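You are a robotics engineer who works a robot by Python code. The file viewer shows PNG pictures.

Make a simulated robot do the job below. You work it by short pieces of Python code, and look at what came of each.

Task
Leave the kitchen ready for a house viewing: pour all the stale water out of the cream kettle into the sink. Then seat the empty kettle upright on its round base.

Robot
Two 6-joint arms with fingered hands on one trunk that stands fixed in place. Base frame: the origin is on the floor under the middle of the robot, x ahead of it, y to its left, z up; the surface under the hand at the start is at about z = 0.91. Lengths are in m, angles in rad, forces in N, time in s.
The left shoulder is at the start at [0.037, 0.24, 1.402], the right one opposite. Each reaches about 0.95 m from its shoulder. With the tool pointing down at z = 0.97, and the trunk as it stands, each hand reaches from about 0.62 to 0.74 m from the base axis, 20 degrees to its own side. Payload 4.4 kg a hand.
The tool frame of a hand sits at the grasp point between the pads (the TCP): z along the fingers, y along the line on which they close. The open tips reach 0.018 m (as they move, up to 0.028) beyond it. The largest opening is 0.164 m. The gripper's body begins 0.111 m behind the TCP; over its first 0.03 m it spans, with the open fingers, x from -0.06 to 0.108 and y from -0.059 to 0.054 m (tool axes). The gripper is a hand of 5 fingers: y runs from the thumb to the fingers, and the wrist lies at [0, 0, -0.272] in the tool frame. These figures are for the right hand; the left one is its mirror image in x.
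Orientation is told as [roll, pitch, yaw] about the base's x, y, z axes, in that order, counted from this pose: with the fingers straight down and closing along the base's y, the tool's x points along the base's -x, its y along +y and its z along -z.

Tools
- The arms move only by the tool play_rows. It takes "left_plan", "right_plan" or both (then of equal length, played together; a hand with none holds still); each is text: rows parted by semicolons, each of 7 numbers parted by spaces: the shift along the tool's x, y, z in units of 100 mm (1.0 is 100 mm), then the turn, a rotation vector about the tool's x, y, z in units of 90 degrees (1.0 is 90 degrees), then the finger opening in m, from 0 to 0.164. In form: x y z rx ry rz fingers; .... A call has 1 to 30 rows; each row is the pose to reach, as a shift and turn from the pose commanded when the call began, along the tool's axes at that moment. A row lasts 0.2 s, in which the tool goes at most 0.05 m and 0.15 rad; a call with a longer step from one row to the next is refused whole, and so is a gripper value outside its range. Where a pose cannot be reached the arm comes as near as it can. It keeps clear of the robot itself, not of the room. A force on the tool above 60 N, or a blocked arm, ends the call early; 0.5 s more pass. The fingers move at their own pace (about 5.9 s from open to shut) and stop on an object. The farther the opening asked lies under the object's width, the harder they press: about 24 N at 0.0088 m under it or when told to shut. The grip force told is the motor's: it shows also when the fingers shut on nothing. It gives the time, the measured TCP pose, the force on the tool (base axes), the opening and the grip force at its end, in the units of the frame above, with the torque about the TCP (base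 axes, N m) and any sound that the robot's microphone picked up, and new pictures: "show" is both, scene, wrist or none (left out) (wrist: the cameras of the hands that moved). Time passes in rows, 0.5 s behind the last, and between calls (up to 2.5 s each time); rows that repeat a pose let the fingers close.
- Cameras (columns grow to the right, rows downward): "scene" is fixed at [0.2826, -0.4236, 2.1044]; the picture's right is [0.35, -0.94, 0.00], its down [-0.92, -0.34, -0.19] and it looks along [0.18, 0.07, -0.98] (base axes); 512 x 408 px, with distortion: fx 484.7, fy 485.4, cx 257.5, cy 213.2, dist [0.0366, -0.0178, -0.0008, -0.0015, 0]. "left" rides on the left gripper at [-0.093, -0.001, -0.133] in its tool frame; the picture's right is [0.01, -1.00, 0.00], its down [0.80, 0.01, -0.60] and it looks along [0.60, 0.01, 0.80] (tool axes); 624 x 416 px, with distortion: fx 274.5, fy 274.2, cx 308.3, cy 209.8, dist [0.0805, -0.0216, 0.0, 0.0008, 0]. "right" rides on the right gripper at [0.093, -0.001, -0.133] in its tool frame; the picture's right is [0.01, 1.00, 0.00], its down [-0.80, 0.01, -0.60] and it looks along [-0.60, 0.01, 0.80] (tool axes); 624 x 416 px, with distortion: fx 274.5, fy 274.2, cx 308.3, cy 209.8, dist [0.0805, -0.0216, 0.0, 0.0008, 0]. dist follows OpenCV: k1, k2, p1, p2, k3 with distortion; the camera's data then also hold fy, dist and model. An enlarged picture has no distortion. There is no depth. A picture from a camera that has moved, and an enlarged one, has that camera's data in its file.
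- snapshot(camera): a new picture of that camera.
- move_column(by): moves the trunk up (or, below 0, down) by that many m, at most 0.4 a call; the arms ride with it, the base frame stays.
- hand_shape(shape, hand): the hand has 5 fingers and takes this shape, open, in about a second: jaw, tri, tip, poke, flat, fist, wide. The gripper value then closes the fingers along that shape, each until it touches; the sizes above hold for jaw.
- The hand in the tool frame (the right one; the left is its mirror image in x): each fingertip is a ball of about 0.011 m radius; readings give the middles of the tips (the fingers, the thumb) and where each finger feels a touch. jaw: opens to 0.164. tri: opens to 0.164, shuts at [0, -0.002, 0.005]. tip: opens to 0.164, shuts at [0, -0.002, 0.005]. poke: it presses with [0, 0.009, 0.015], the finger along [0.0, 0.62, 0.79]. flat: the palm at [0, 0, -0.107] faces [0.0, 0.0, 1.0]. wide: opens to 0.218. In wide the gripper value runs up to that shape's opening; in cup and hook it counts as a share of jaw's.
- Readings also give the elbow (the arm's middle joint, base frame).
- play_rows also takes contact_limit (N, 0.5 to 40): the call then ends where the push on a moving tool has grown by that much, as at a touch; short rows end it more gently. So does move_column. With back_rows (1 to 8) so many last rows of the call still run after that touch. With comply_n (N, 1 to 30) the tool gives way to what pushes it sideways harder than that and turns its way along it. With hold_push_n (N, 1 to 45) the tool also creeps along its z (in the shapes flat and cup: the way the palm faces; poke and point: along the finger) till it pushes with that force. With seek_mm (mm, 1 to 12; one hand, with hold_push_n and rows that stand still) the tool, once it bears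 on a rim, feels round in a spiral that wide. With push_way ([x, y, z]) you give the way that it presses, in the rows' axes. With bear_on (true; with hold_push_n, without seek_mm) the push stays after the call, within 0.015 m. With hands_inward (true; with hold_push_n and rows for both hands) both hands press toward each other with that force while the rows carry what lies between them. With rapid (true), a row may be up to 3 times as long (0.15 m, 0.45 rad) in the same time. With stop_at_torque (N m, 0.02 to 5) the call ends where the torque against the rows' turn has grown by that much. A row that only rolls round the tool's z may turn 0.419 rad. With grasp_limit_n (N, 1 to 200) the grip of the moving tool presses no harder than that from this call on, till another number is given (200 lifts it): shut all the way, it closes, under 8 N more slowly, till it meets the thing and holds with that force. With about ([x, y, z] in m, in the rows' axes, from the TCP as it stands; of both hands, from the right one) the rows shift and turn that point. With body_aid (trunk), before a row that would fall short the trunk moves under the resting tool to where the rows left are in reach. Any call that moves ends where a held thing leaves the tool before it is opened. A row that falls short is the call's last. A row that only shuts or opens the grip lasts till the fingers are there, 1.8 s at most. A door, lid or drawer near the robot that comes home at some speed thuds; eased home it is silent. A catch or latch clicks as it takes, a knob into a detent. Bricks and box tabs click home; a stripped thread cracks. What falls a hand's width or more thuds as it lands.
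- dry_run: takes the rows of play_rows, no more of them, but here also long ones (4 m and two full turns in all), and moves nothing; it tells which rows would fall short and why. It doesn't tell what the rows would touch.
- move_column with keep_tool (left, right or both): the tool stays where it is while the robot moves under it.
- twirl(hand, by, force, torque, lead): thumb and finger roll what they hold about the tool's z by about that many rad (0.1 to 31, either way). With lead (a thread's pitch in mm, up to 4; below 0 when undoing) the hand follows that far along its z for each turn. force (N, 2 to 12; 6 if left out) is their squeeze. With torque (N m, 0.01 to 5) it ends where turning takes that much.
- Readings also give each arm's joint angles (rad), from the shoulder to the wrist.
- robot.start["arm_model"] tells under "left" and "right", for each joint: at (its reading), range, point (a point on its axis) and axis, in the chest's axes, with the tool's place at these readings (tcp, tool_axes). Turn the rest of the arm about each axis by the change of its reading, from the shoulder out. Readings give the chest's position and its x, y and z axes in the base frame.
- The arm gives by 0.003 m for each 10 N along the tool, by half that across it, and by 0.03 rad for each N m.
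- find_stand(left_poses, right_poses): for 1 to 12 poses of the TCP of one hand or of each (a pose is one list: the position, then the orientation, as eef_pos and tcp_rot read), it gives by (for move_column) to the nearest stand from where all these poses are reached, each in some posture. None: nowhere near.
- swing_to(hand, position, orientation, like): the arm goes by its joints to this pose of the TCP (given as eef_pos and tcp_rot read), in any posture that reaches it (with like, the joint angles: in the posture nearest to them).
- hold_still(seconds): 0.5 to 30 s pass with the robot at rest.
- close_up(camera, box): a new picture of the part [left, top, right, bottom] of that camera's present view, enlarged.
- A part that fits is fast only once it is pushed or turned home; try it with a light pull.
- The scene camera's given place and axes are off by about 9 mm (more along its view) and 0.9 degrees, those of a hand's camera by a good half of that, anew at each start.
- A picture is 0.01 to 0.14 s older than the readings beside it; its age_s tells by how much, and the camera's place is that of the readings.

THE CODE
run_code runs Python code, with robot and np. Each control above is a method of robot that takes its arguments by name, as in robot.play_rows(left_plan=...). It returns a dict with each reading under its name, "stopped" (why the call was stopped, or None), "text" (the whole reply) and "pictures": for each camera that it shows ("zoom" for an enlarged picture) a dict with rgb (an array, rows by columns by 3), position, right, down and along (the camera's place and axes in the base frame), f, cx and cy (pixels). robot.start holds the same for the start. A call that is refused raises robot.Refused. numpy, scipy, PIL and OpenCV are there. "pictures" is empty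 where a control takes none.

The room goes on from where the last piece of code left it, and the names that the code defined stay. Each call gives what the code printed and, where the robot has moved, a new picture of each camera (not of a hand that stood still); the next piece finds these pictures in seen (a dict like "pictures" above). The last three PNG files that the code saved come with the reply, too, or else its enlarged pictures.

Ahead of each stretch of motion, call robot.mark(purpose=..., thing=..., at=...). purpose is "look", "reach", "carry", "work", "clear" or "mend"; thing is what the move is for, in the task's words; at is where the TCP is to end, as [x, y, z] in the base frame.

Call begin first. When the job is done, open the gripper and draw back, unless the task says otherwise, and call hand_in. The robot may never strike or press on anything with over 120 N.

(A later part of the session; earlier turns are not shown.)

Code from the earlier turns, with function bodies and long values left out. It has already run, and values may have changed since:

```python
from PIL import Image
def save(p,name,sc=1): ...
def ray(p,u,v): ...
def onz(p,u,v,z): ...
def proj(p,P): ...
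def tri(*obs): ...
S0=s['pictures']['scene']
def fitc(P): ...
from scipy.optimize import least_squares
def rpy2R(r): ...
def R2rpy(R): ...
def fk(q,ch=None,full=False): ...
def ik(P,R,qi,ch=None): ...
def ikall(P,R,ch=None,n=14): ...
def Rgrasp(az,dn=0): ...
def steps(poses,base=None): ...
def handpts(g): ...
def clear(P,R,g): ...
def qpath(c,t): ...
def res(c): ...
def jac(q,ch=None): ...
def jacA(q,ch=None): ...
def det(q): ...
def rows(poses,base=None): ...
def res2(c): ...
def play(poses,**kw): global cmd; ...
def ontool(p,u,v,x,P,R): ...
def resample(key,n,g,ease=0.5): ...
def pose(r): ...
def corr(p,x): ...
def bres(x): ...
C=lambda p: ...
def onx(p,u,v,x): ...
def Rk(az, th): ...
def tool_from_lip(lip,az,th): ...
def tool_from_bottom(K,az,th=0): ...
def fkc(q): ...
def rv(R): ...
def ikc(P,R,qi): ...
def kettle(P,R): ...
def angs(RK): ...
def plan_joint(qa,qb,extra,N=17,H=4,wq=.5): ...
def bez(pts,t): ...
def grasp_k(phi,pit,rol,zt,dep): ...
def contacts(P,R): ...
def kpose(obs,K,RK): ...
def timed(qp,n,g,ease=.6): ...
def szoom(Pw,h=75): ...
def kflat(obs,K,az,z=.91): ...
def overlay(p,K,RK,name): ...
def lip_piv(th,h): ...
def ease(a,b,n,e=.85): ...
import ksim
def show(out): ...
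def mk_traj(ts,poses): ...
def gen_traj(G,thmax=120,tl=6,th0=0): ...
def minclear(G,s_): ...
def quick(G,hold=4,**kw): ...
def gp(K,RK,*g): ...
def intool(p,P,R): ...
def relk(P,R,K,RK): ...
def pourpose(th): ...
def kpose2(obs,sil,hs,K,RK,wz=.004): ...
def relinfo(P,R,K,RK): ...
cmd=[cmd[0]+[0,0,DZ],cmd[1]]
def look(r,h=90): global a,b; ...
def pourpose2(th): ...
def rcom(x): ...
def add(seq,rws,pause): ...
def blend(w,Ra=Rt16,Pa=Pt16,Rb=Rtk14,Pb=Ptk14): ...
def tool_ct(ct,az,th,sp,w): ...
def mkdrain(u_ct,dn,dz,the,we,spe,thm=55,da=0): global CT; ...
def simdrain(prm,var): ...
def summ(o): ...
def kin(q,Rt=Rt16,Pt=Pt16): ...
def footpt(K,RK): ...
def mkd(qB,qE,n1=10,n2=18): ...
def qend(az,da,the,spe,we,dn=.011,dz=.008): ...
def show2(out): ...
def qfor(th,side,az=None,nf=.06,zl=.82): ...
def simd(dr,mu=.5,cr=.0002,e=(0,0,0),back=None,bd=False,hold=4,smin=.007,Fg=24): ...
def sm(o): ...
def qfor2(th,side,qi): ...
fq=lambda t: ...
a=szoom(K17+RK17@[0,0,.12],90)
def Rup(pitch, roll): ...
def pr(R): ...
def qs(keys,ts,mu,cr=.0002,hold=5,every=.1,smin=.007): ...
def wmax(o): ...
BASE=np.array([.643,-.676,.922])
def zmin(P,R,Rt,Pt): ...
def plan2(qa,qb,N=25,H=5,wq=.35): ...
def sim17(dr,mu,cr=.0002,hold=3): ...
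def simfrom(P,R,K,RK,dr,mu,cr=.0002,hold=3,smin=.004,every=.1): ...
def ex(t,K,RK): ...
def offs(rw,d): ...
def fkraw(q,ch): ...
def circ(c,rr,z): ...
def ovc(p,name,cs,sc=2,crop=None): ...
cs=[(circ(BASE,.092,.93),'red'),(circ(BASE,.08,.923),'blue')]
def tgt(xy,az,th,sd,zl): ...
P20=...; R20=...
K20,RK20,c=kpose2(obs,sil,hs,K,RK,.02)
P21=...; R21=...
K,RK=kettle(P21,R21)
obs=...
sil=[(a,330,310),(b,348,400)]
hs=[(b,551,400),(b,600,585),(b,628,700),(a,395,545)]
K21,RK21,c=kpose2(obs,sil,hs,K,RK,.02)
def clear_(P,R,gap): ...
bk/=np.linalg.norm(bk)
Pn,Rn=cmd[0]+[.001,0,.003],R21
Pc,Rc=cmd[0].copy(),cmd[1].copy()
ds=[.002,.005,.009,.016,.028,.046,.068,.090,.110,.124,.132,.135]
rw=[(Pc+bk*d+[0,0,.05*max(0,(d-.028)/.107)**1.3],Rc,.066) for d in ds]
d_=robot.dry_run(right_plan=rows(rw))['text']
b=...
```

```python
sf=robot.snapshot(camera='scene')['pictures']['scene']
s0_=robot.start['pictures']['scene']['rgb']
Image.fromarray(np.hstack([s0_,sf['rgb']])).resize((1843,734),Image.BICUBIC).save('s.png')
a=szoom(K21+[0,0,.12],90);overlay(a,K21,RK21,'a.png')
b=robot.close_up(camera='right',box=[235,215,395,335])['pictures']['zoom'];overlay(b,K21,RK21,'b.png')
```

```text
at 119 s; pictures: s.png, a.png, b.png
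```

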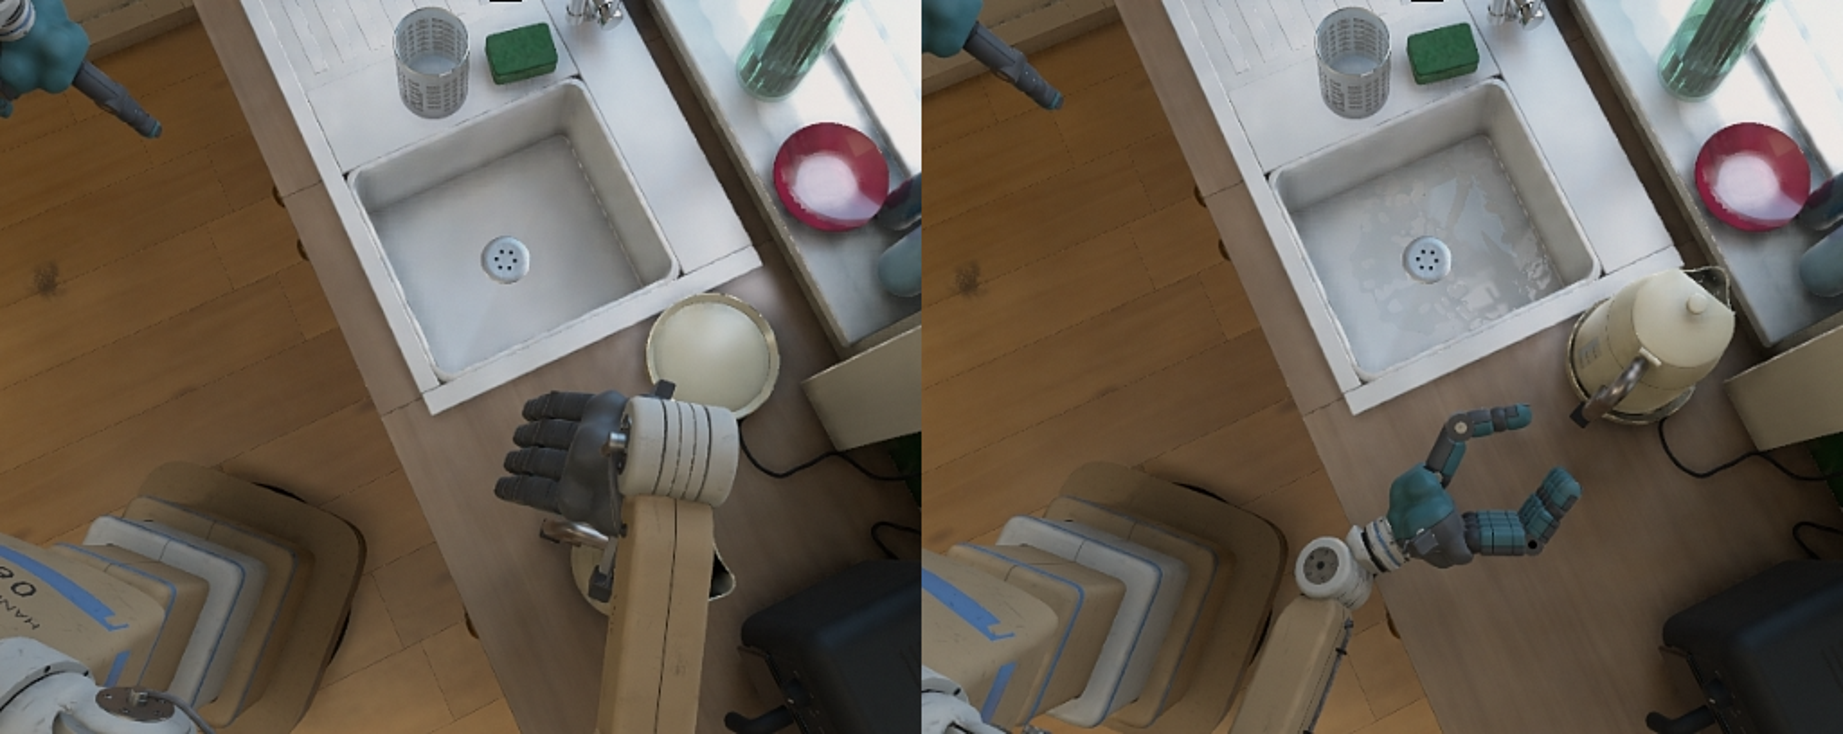

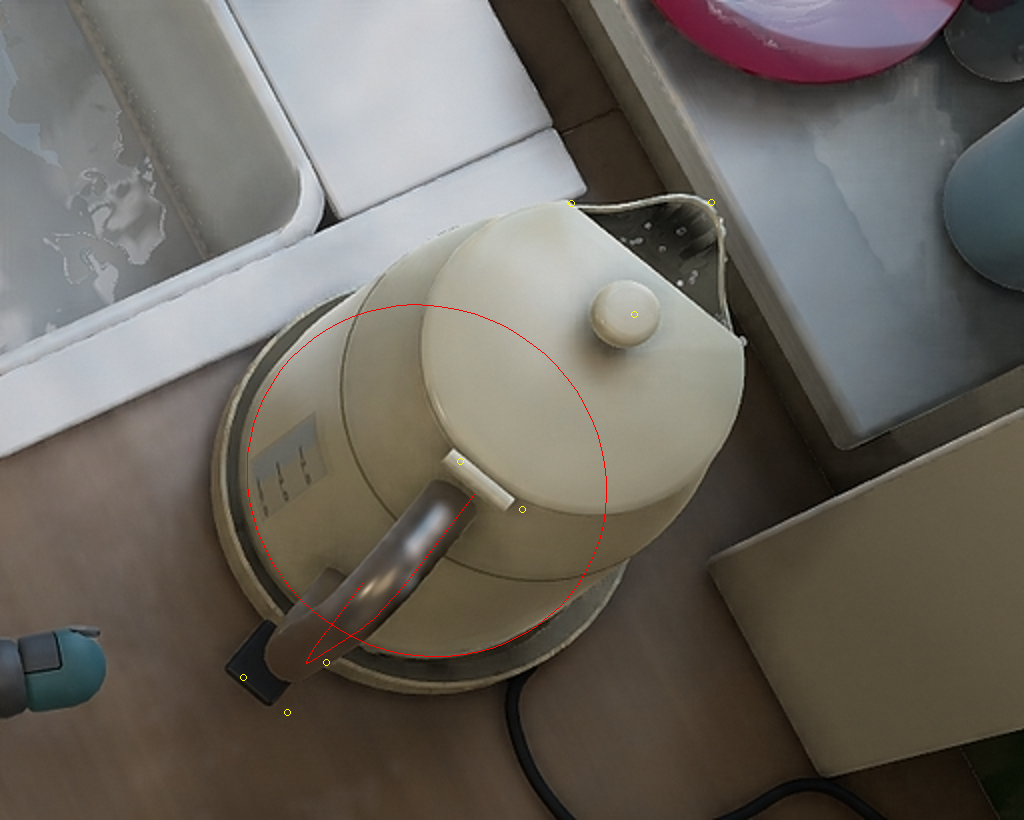

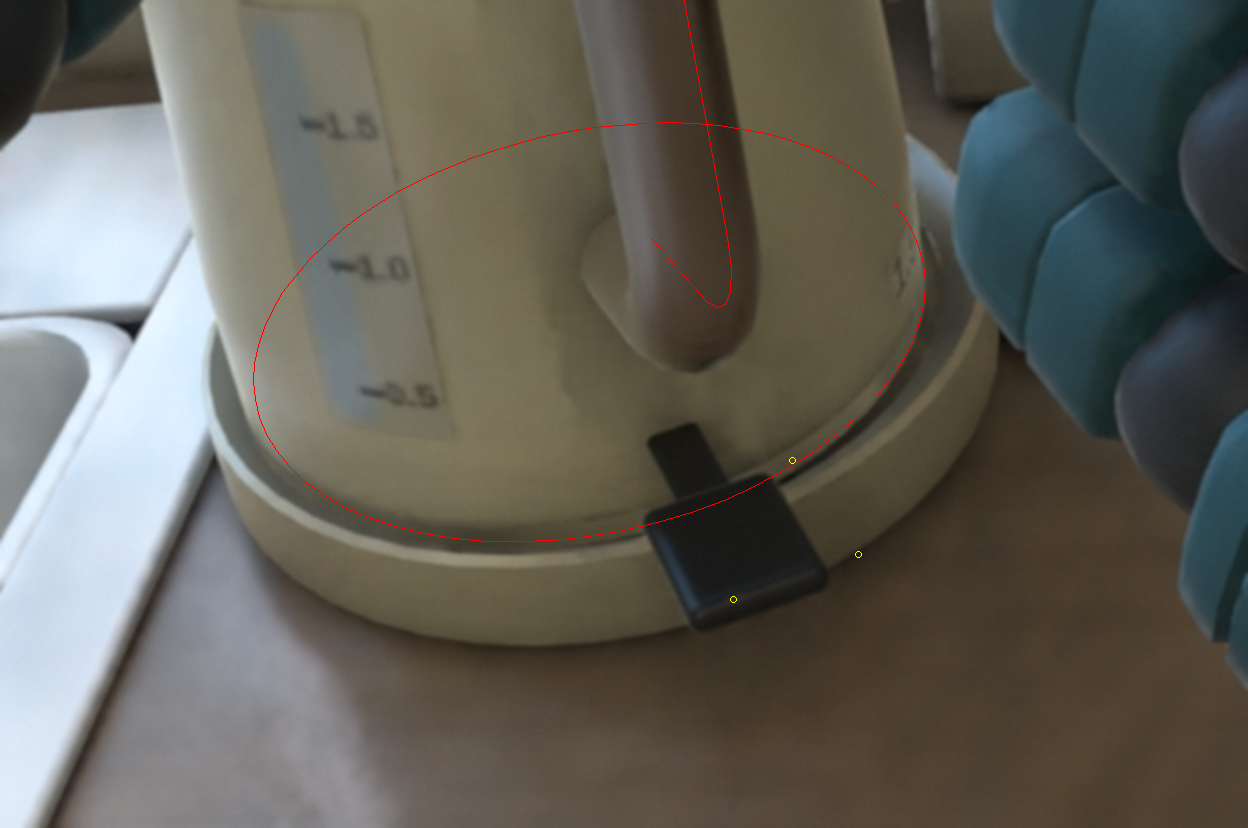

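```python
b2=robot.close_up(camera='right',box=[100,0,450,300])['pictures']['zoom']
obs=[('hinge2',a,448,456),('hinge',a,511,505),('knob',a,626,314),('lidc',a,568,203),('spout',a,709,204),('hinge2',b2,628,370),('hinge',b2,698,355),('knob',b2,616,294)]
sil=[(a,325,315),(b,180,150),(b,230,370),(b,893,80),(b,912,200)]
hs=[(b,590,80),(b,730,80),(b,622,230),(b,754,230),(a,385,545)]
K22,RK22,c=kpose2(obs,sil,hs,K21,RK21,.05);print(K22,angs(RK22),c)
overlay(a,K22,RK22,'a.png');overlay(b,K22,RK22,'b.png')
# dish rim from both cameras
rimpts=[(b,203,380),(b,235,470),(b,330,537),(b,480,567),(b,600,562),(b,870,455),(b,960,368),(a,218,450),(a,245,378),(a,300,318),(a,400,683),(a,560,649),(a,610,595)]
def f(x): return [np.linalg.norm(onz(C(p),u/2,v/2,x[2])[:2]-x[:2])-x[3] for p,u,v in rimpts]
so=least_squares(f,[.643,-.676,.93,.092]);print(so.x,np.abs(so.fun).max(),'offset',K22[:2]-so.x[:2])
```

```text
[ 0.6399 -0.6701  0.9227] [-20.8671   1.3712   0.0787] 23.9424402044234
[ 0.6409 -0.6748  0.9315  0.0909] 0.0015071636211602263 offset [-0.001   0.0047]
at 119 s; pictures: a.png, b.png
```

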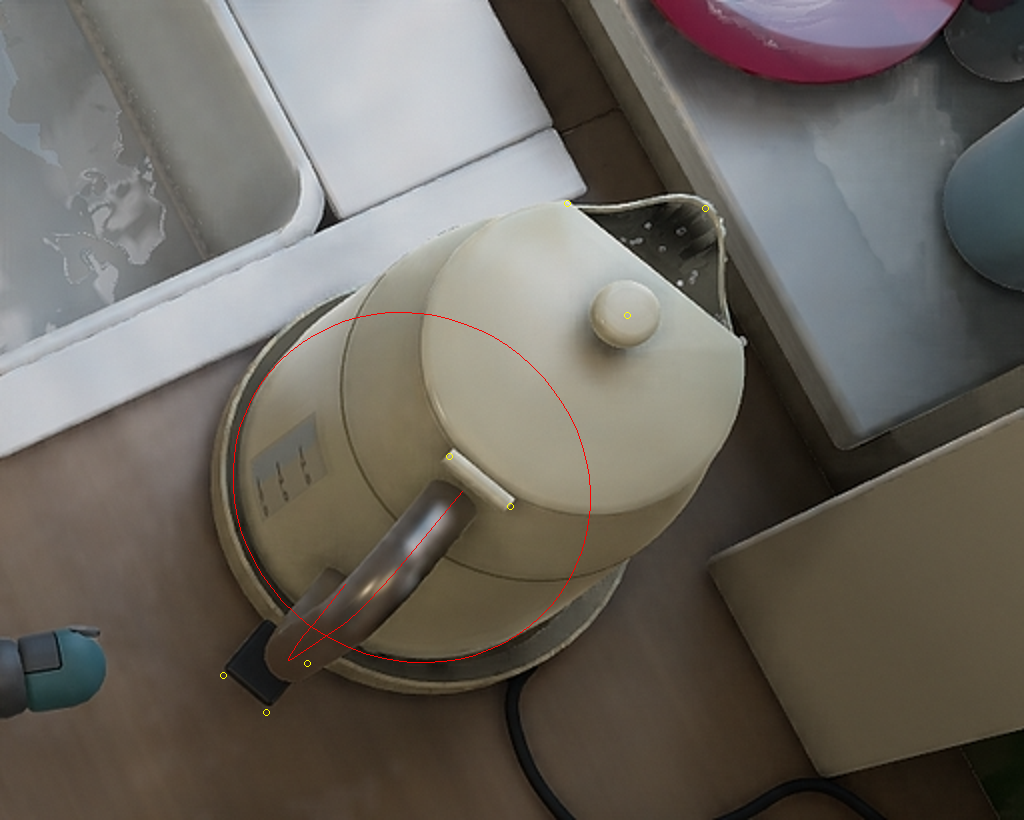

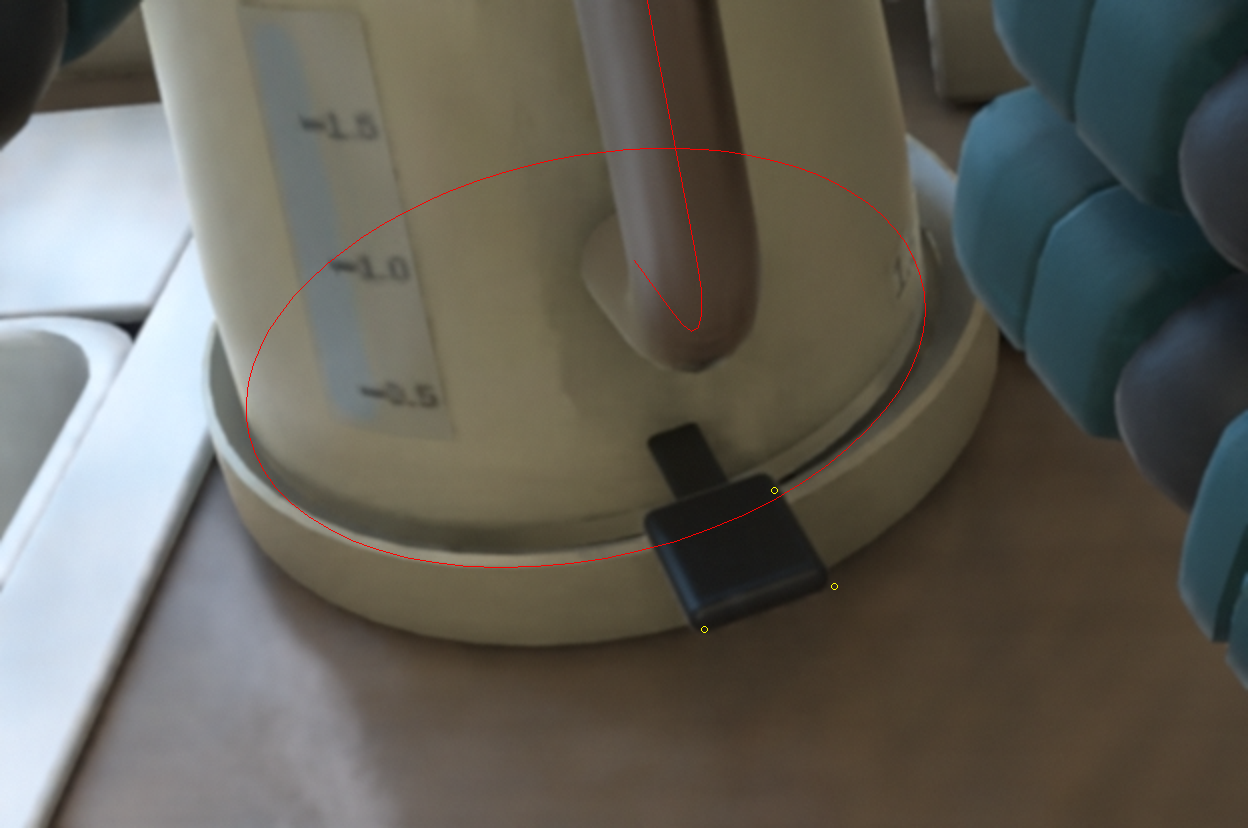

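```python
z2=szoom(BASE,52);ovc(z2,'a.png',cs)
u,v=proj(C(S0),BASE)[0]
z3=robot.close_up(camera='scene',box=[int(u-45),int(v-35),int(u+41),int(v+41)])['pictures']['zoom']
im=np.clip((z3['rgb']/255.)**.7*255*1.15,0,255).astype('uint8');Image.fromarray(im).resize((im.shape[1]*3,im.shape[0]*3),Image.BICUBIC).save('b.png')
```

```text
at 119 s; pictures: a.png, b.png
```

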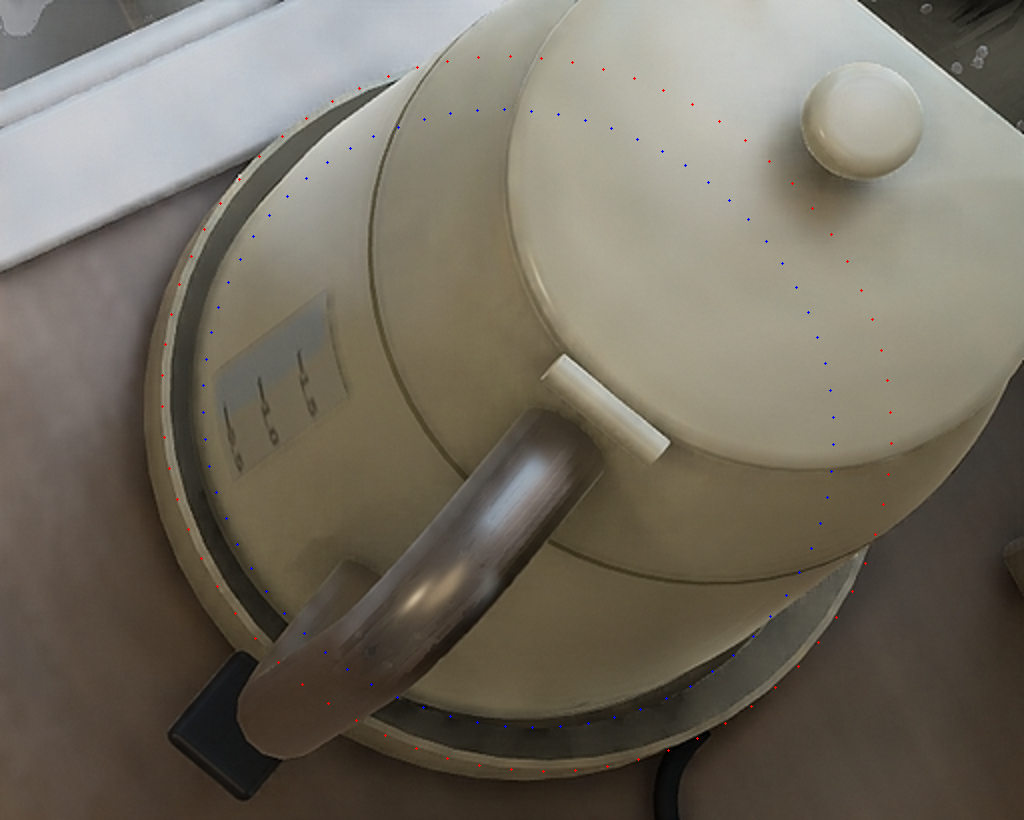

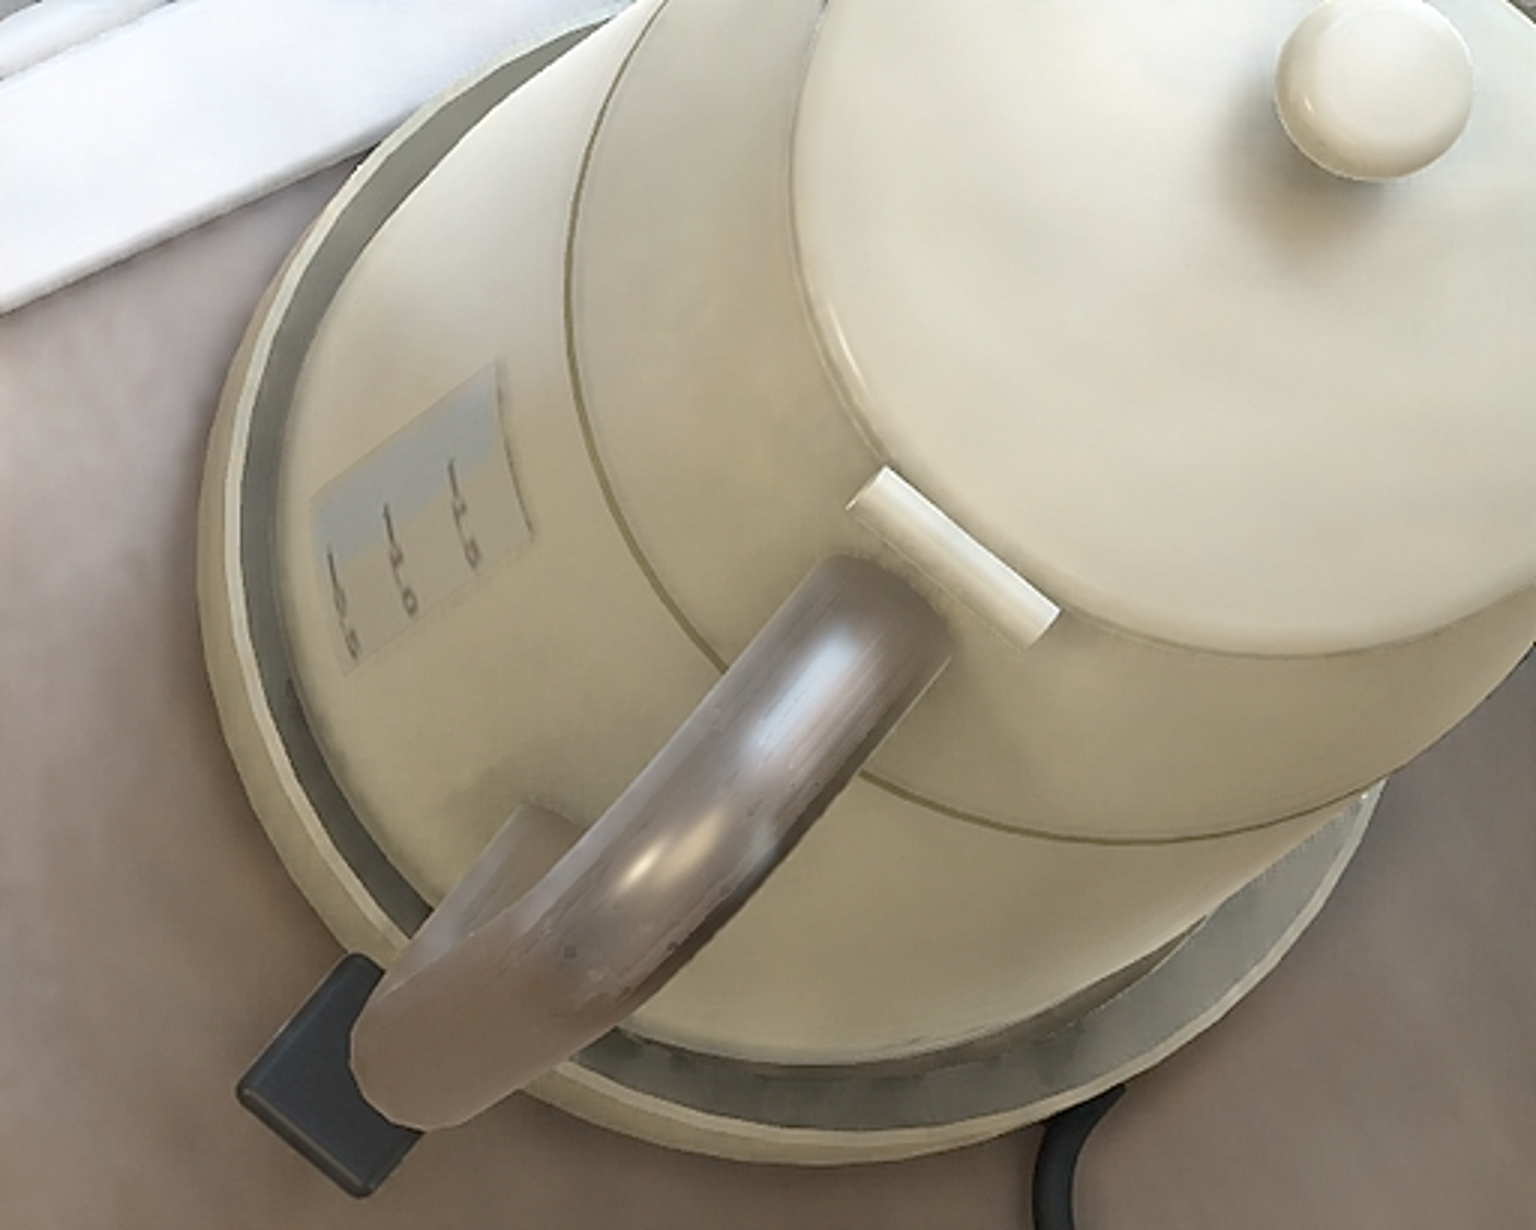

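```python
for nm,bx in(('a.png',[170,130,420,330]),('b.png',[220,250,420,408])):
    z=robot.close_up(camera='scene',box=bx)['pictures']['zoom']['rgb'];Image.fromarray(z).resize((z.shape[1]*2,z.shape[0]*2),Image.BICUBIC).save(nm)
```

```text
at 119 s; pictures: a.png, b.png
```

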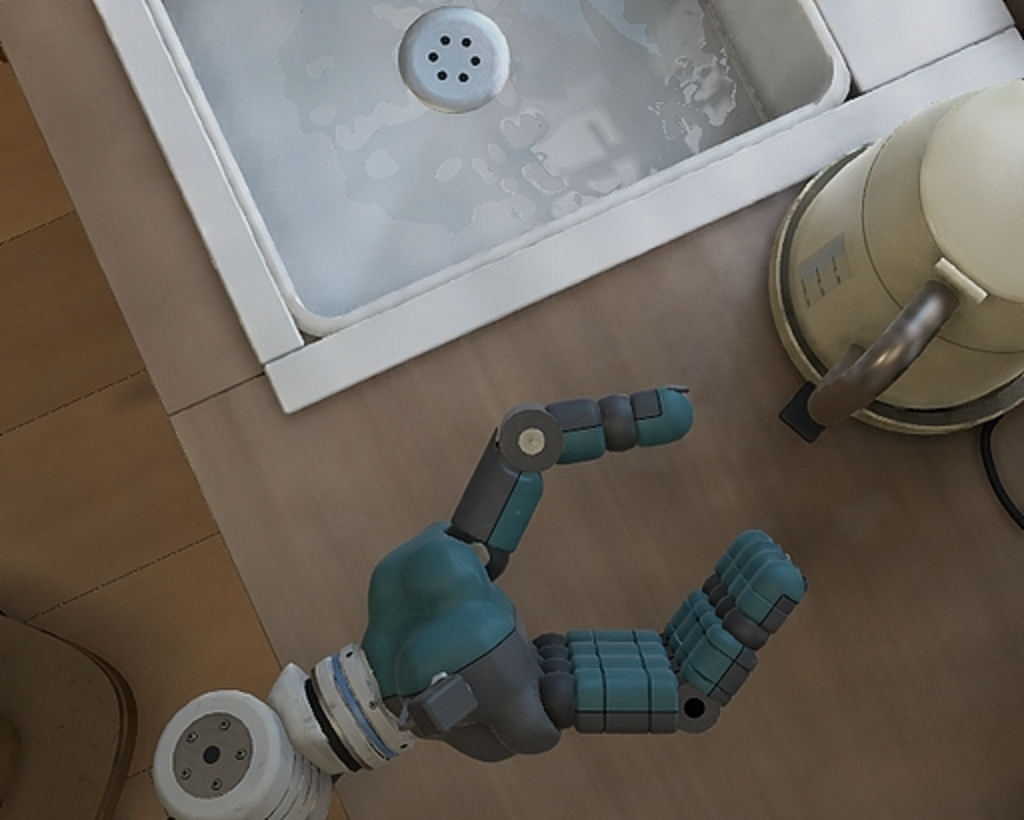

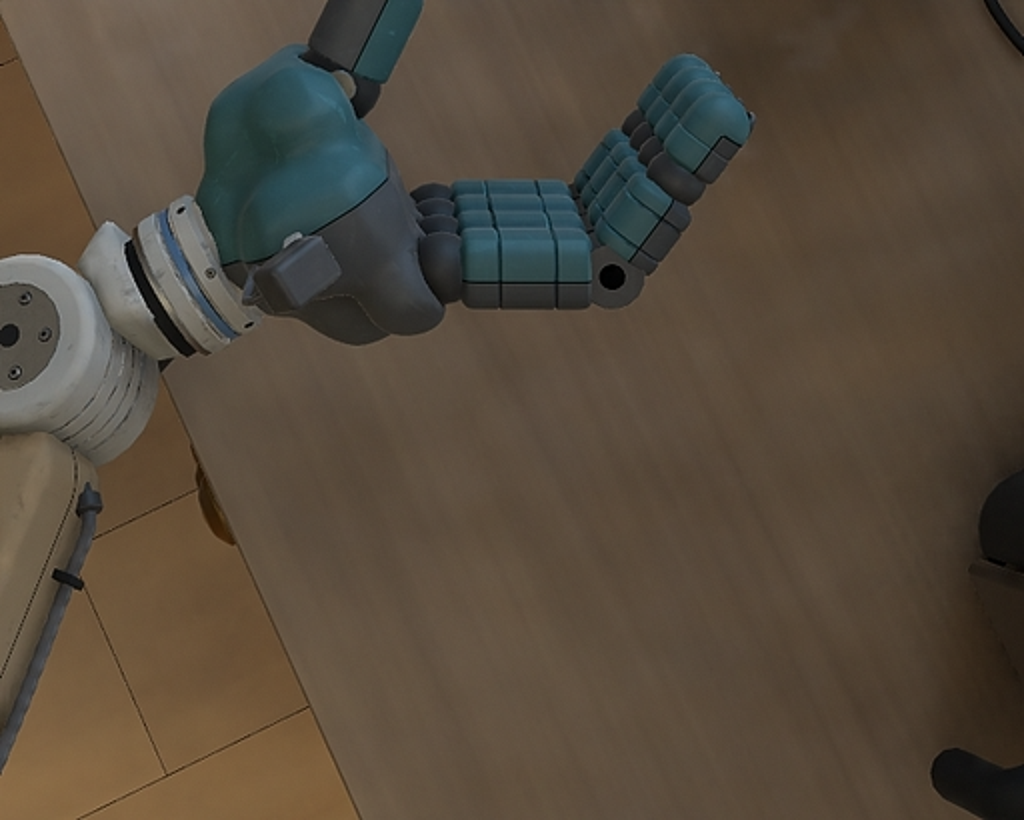

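Request:
hand_in()

```text
Handed in.
```

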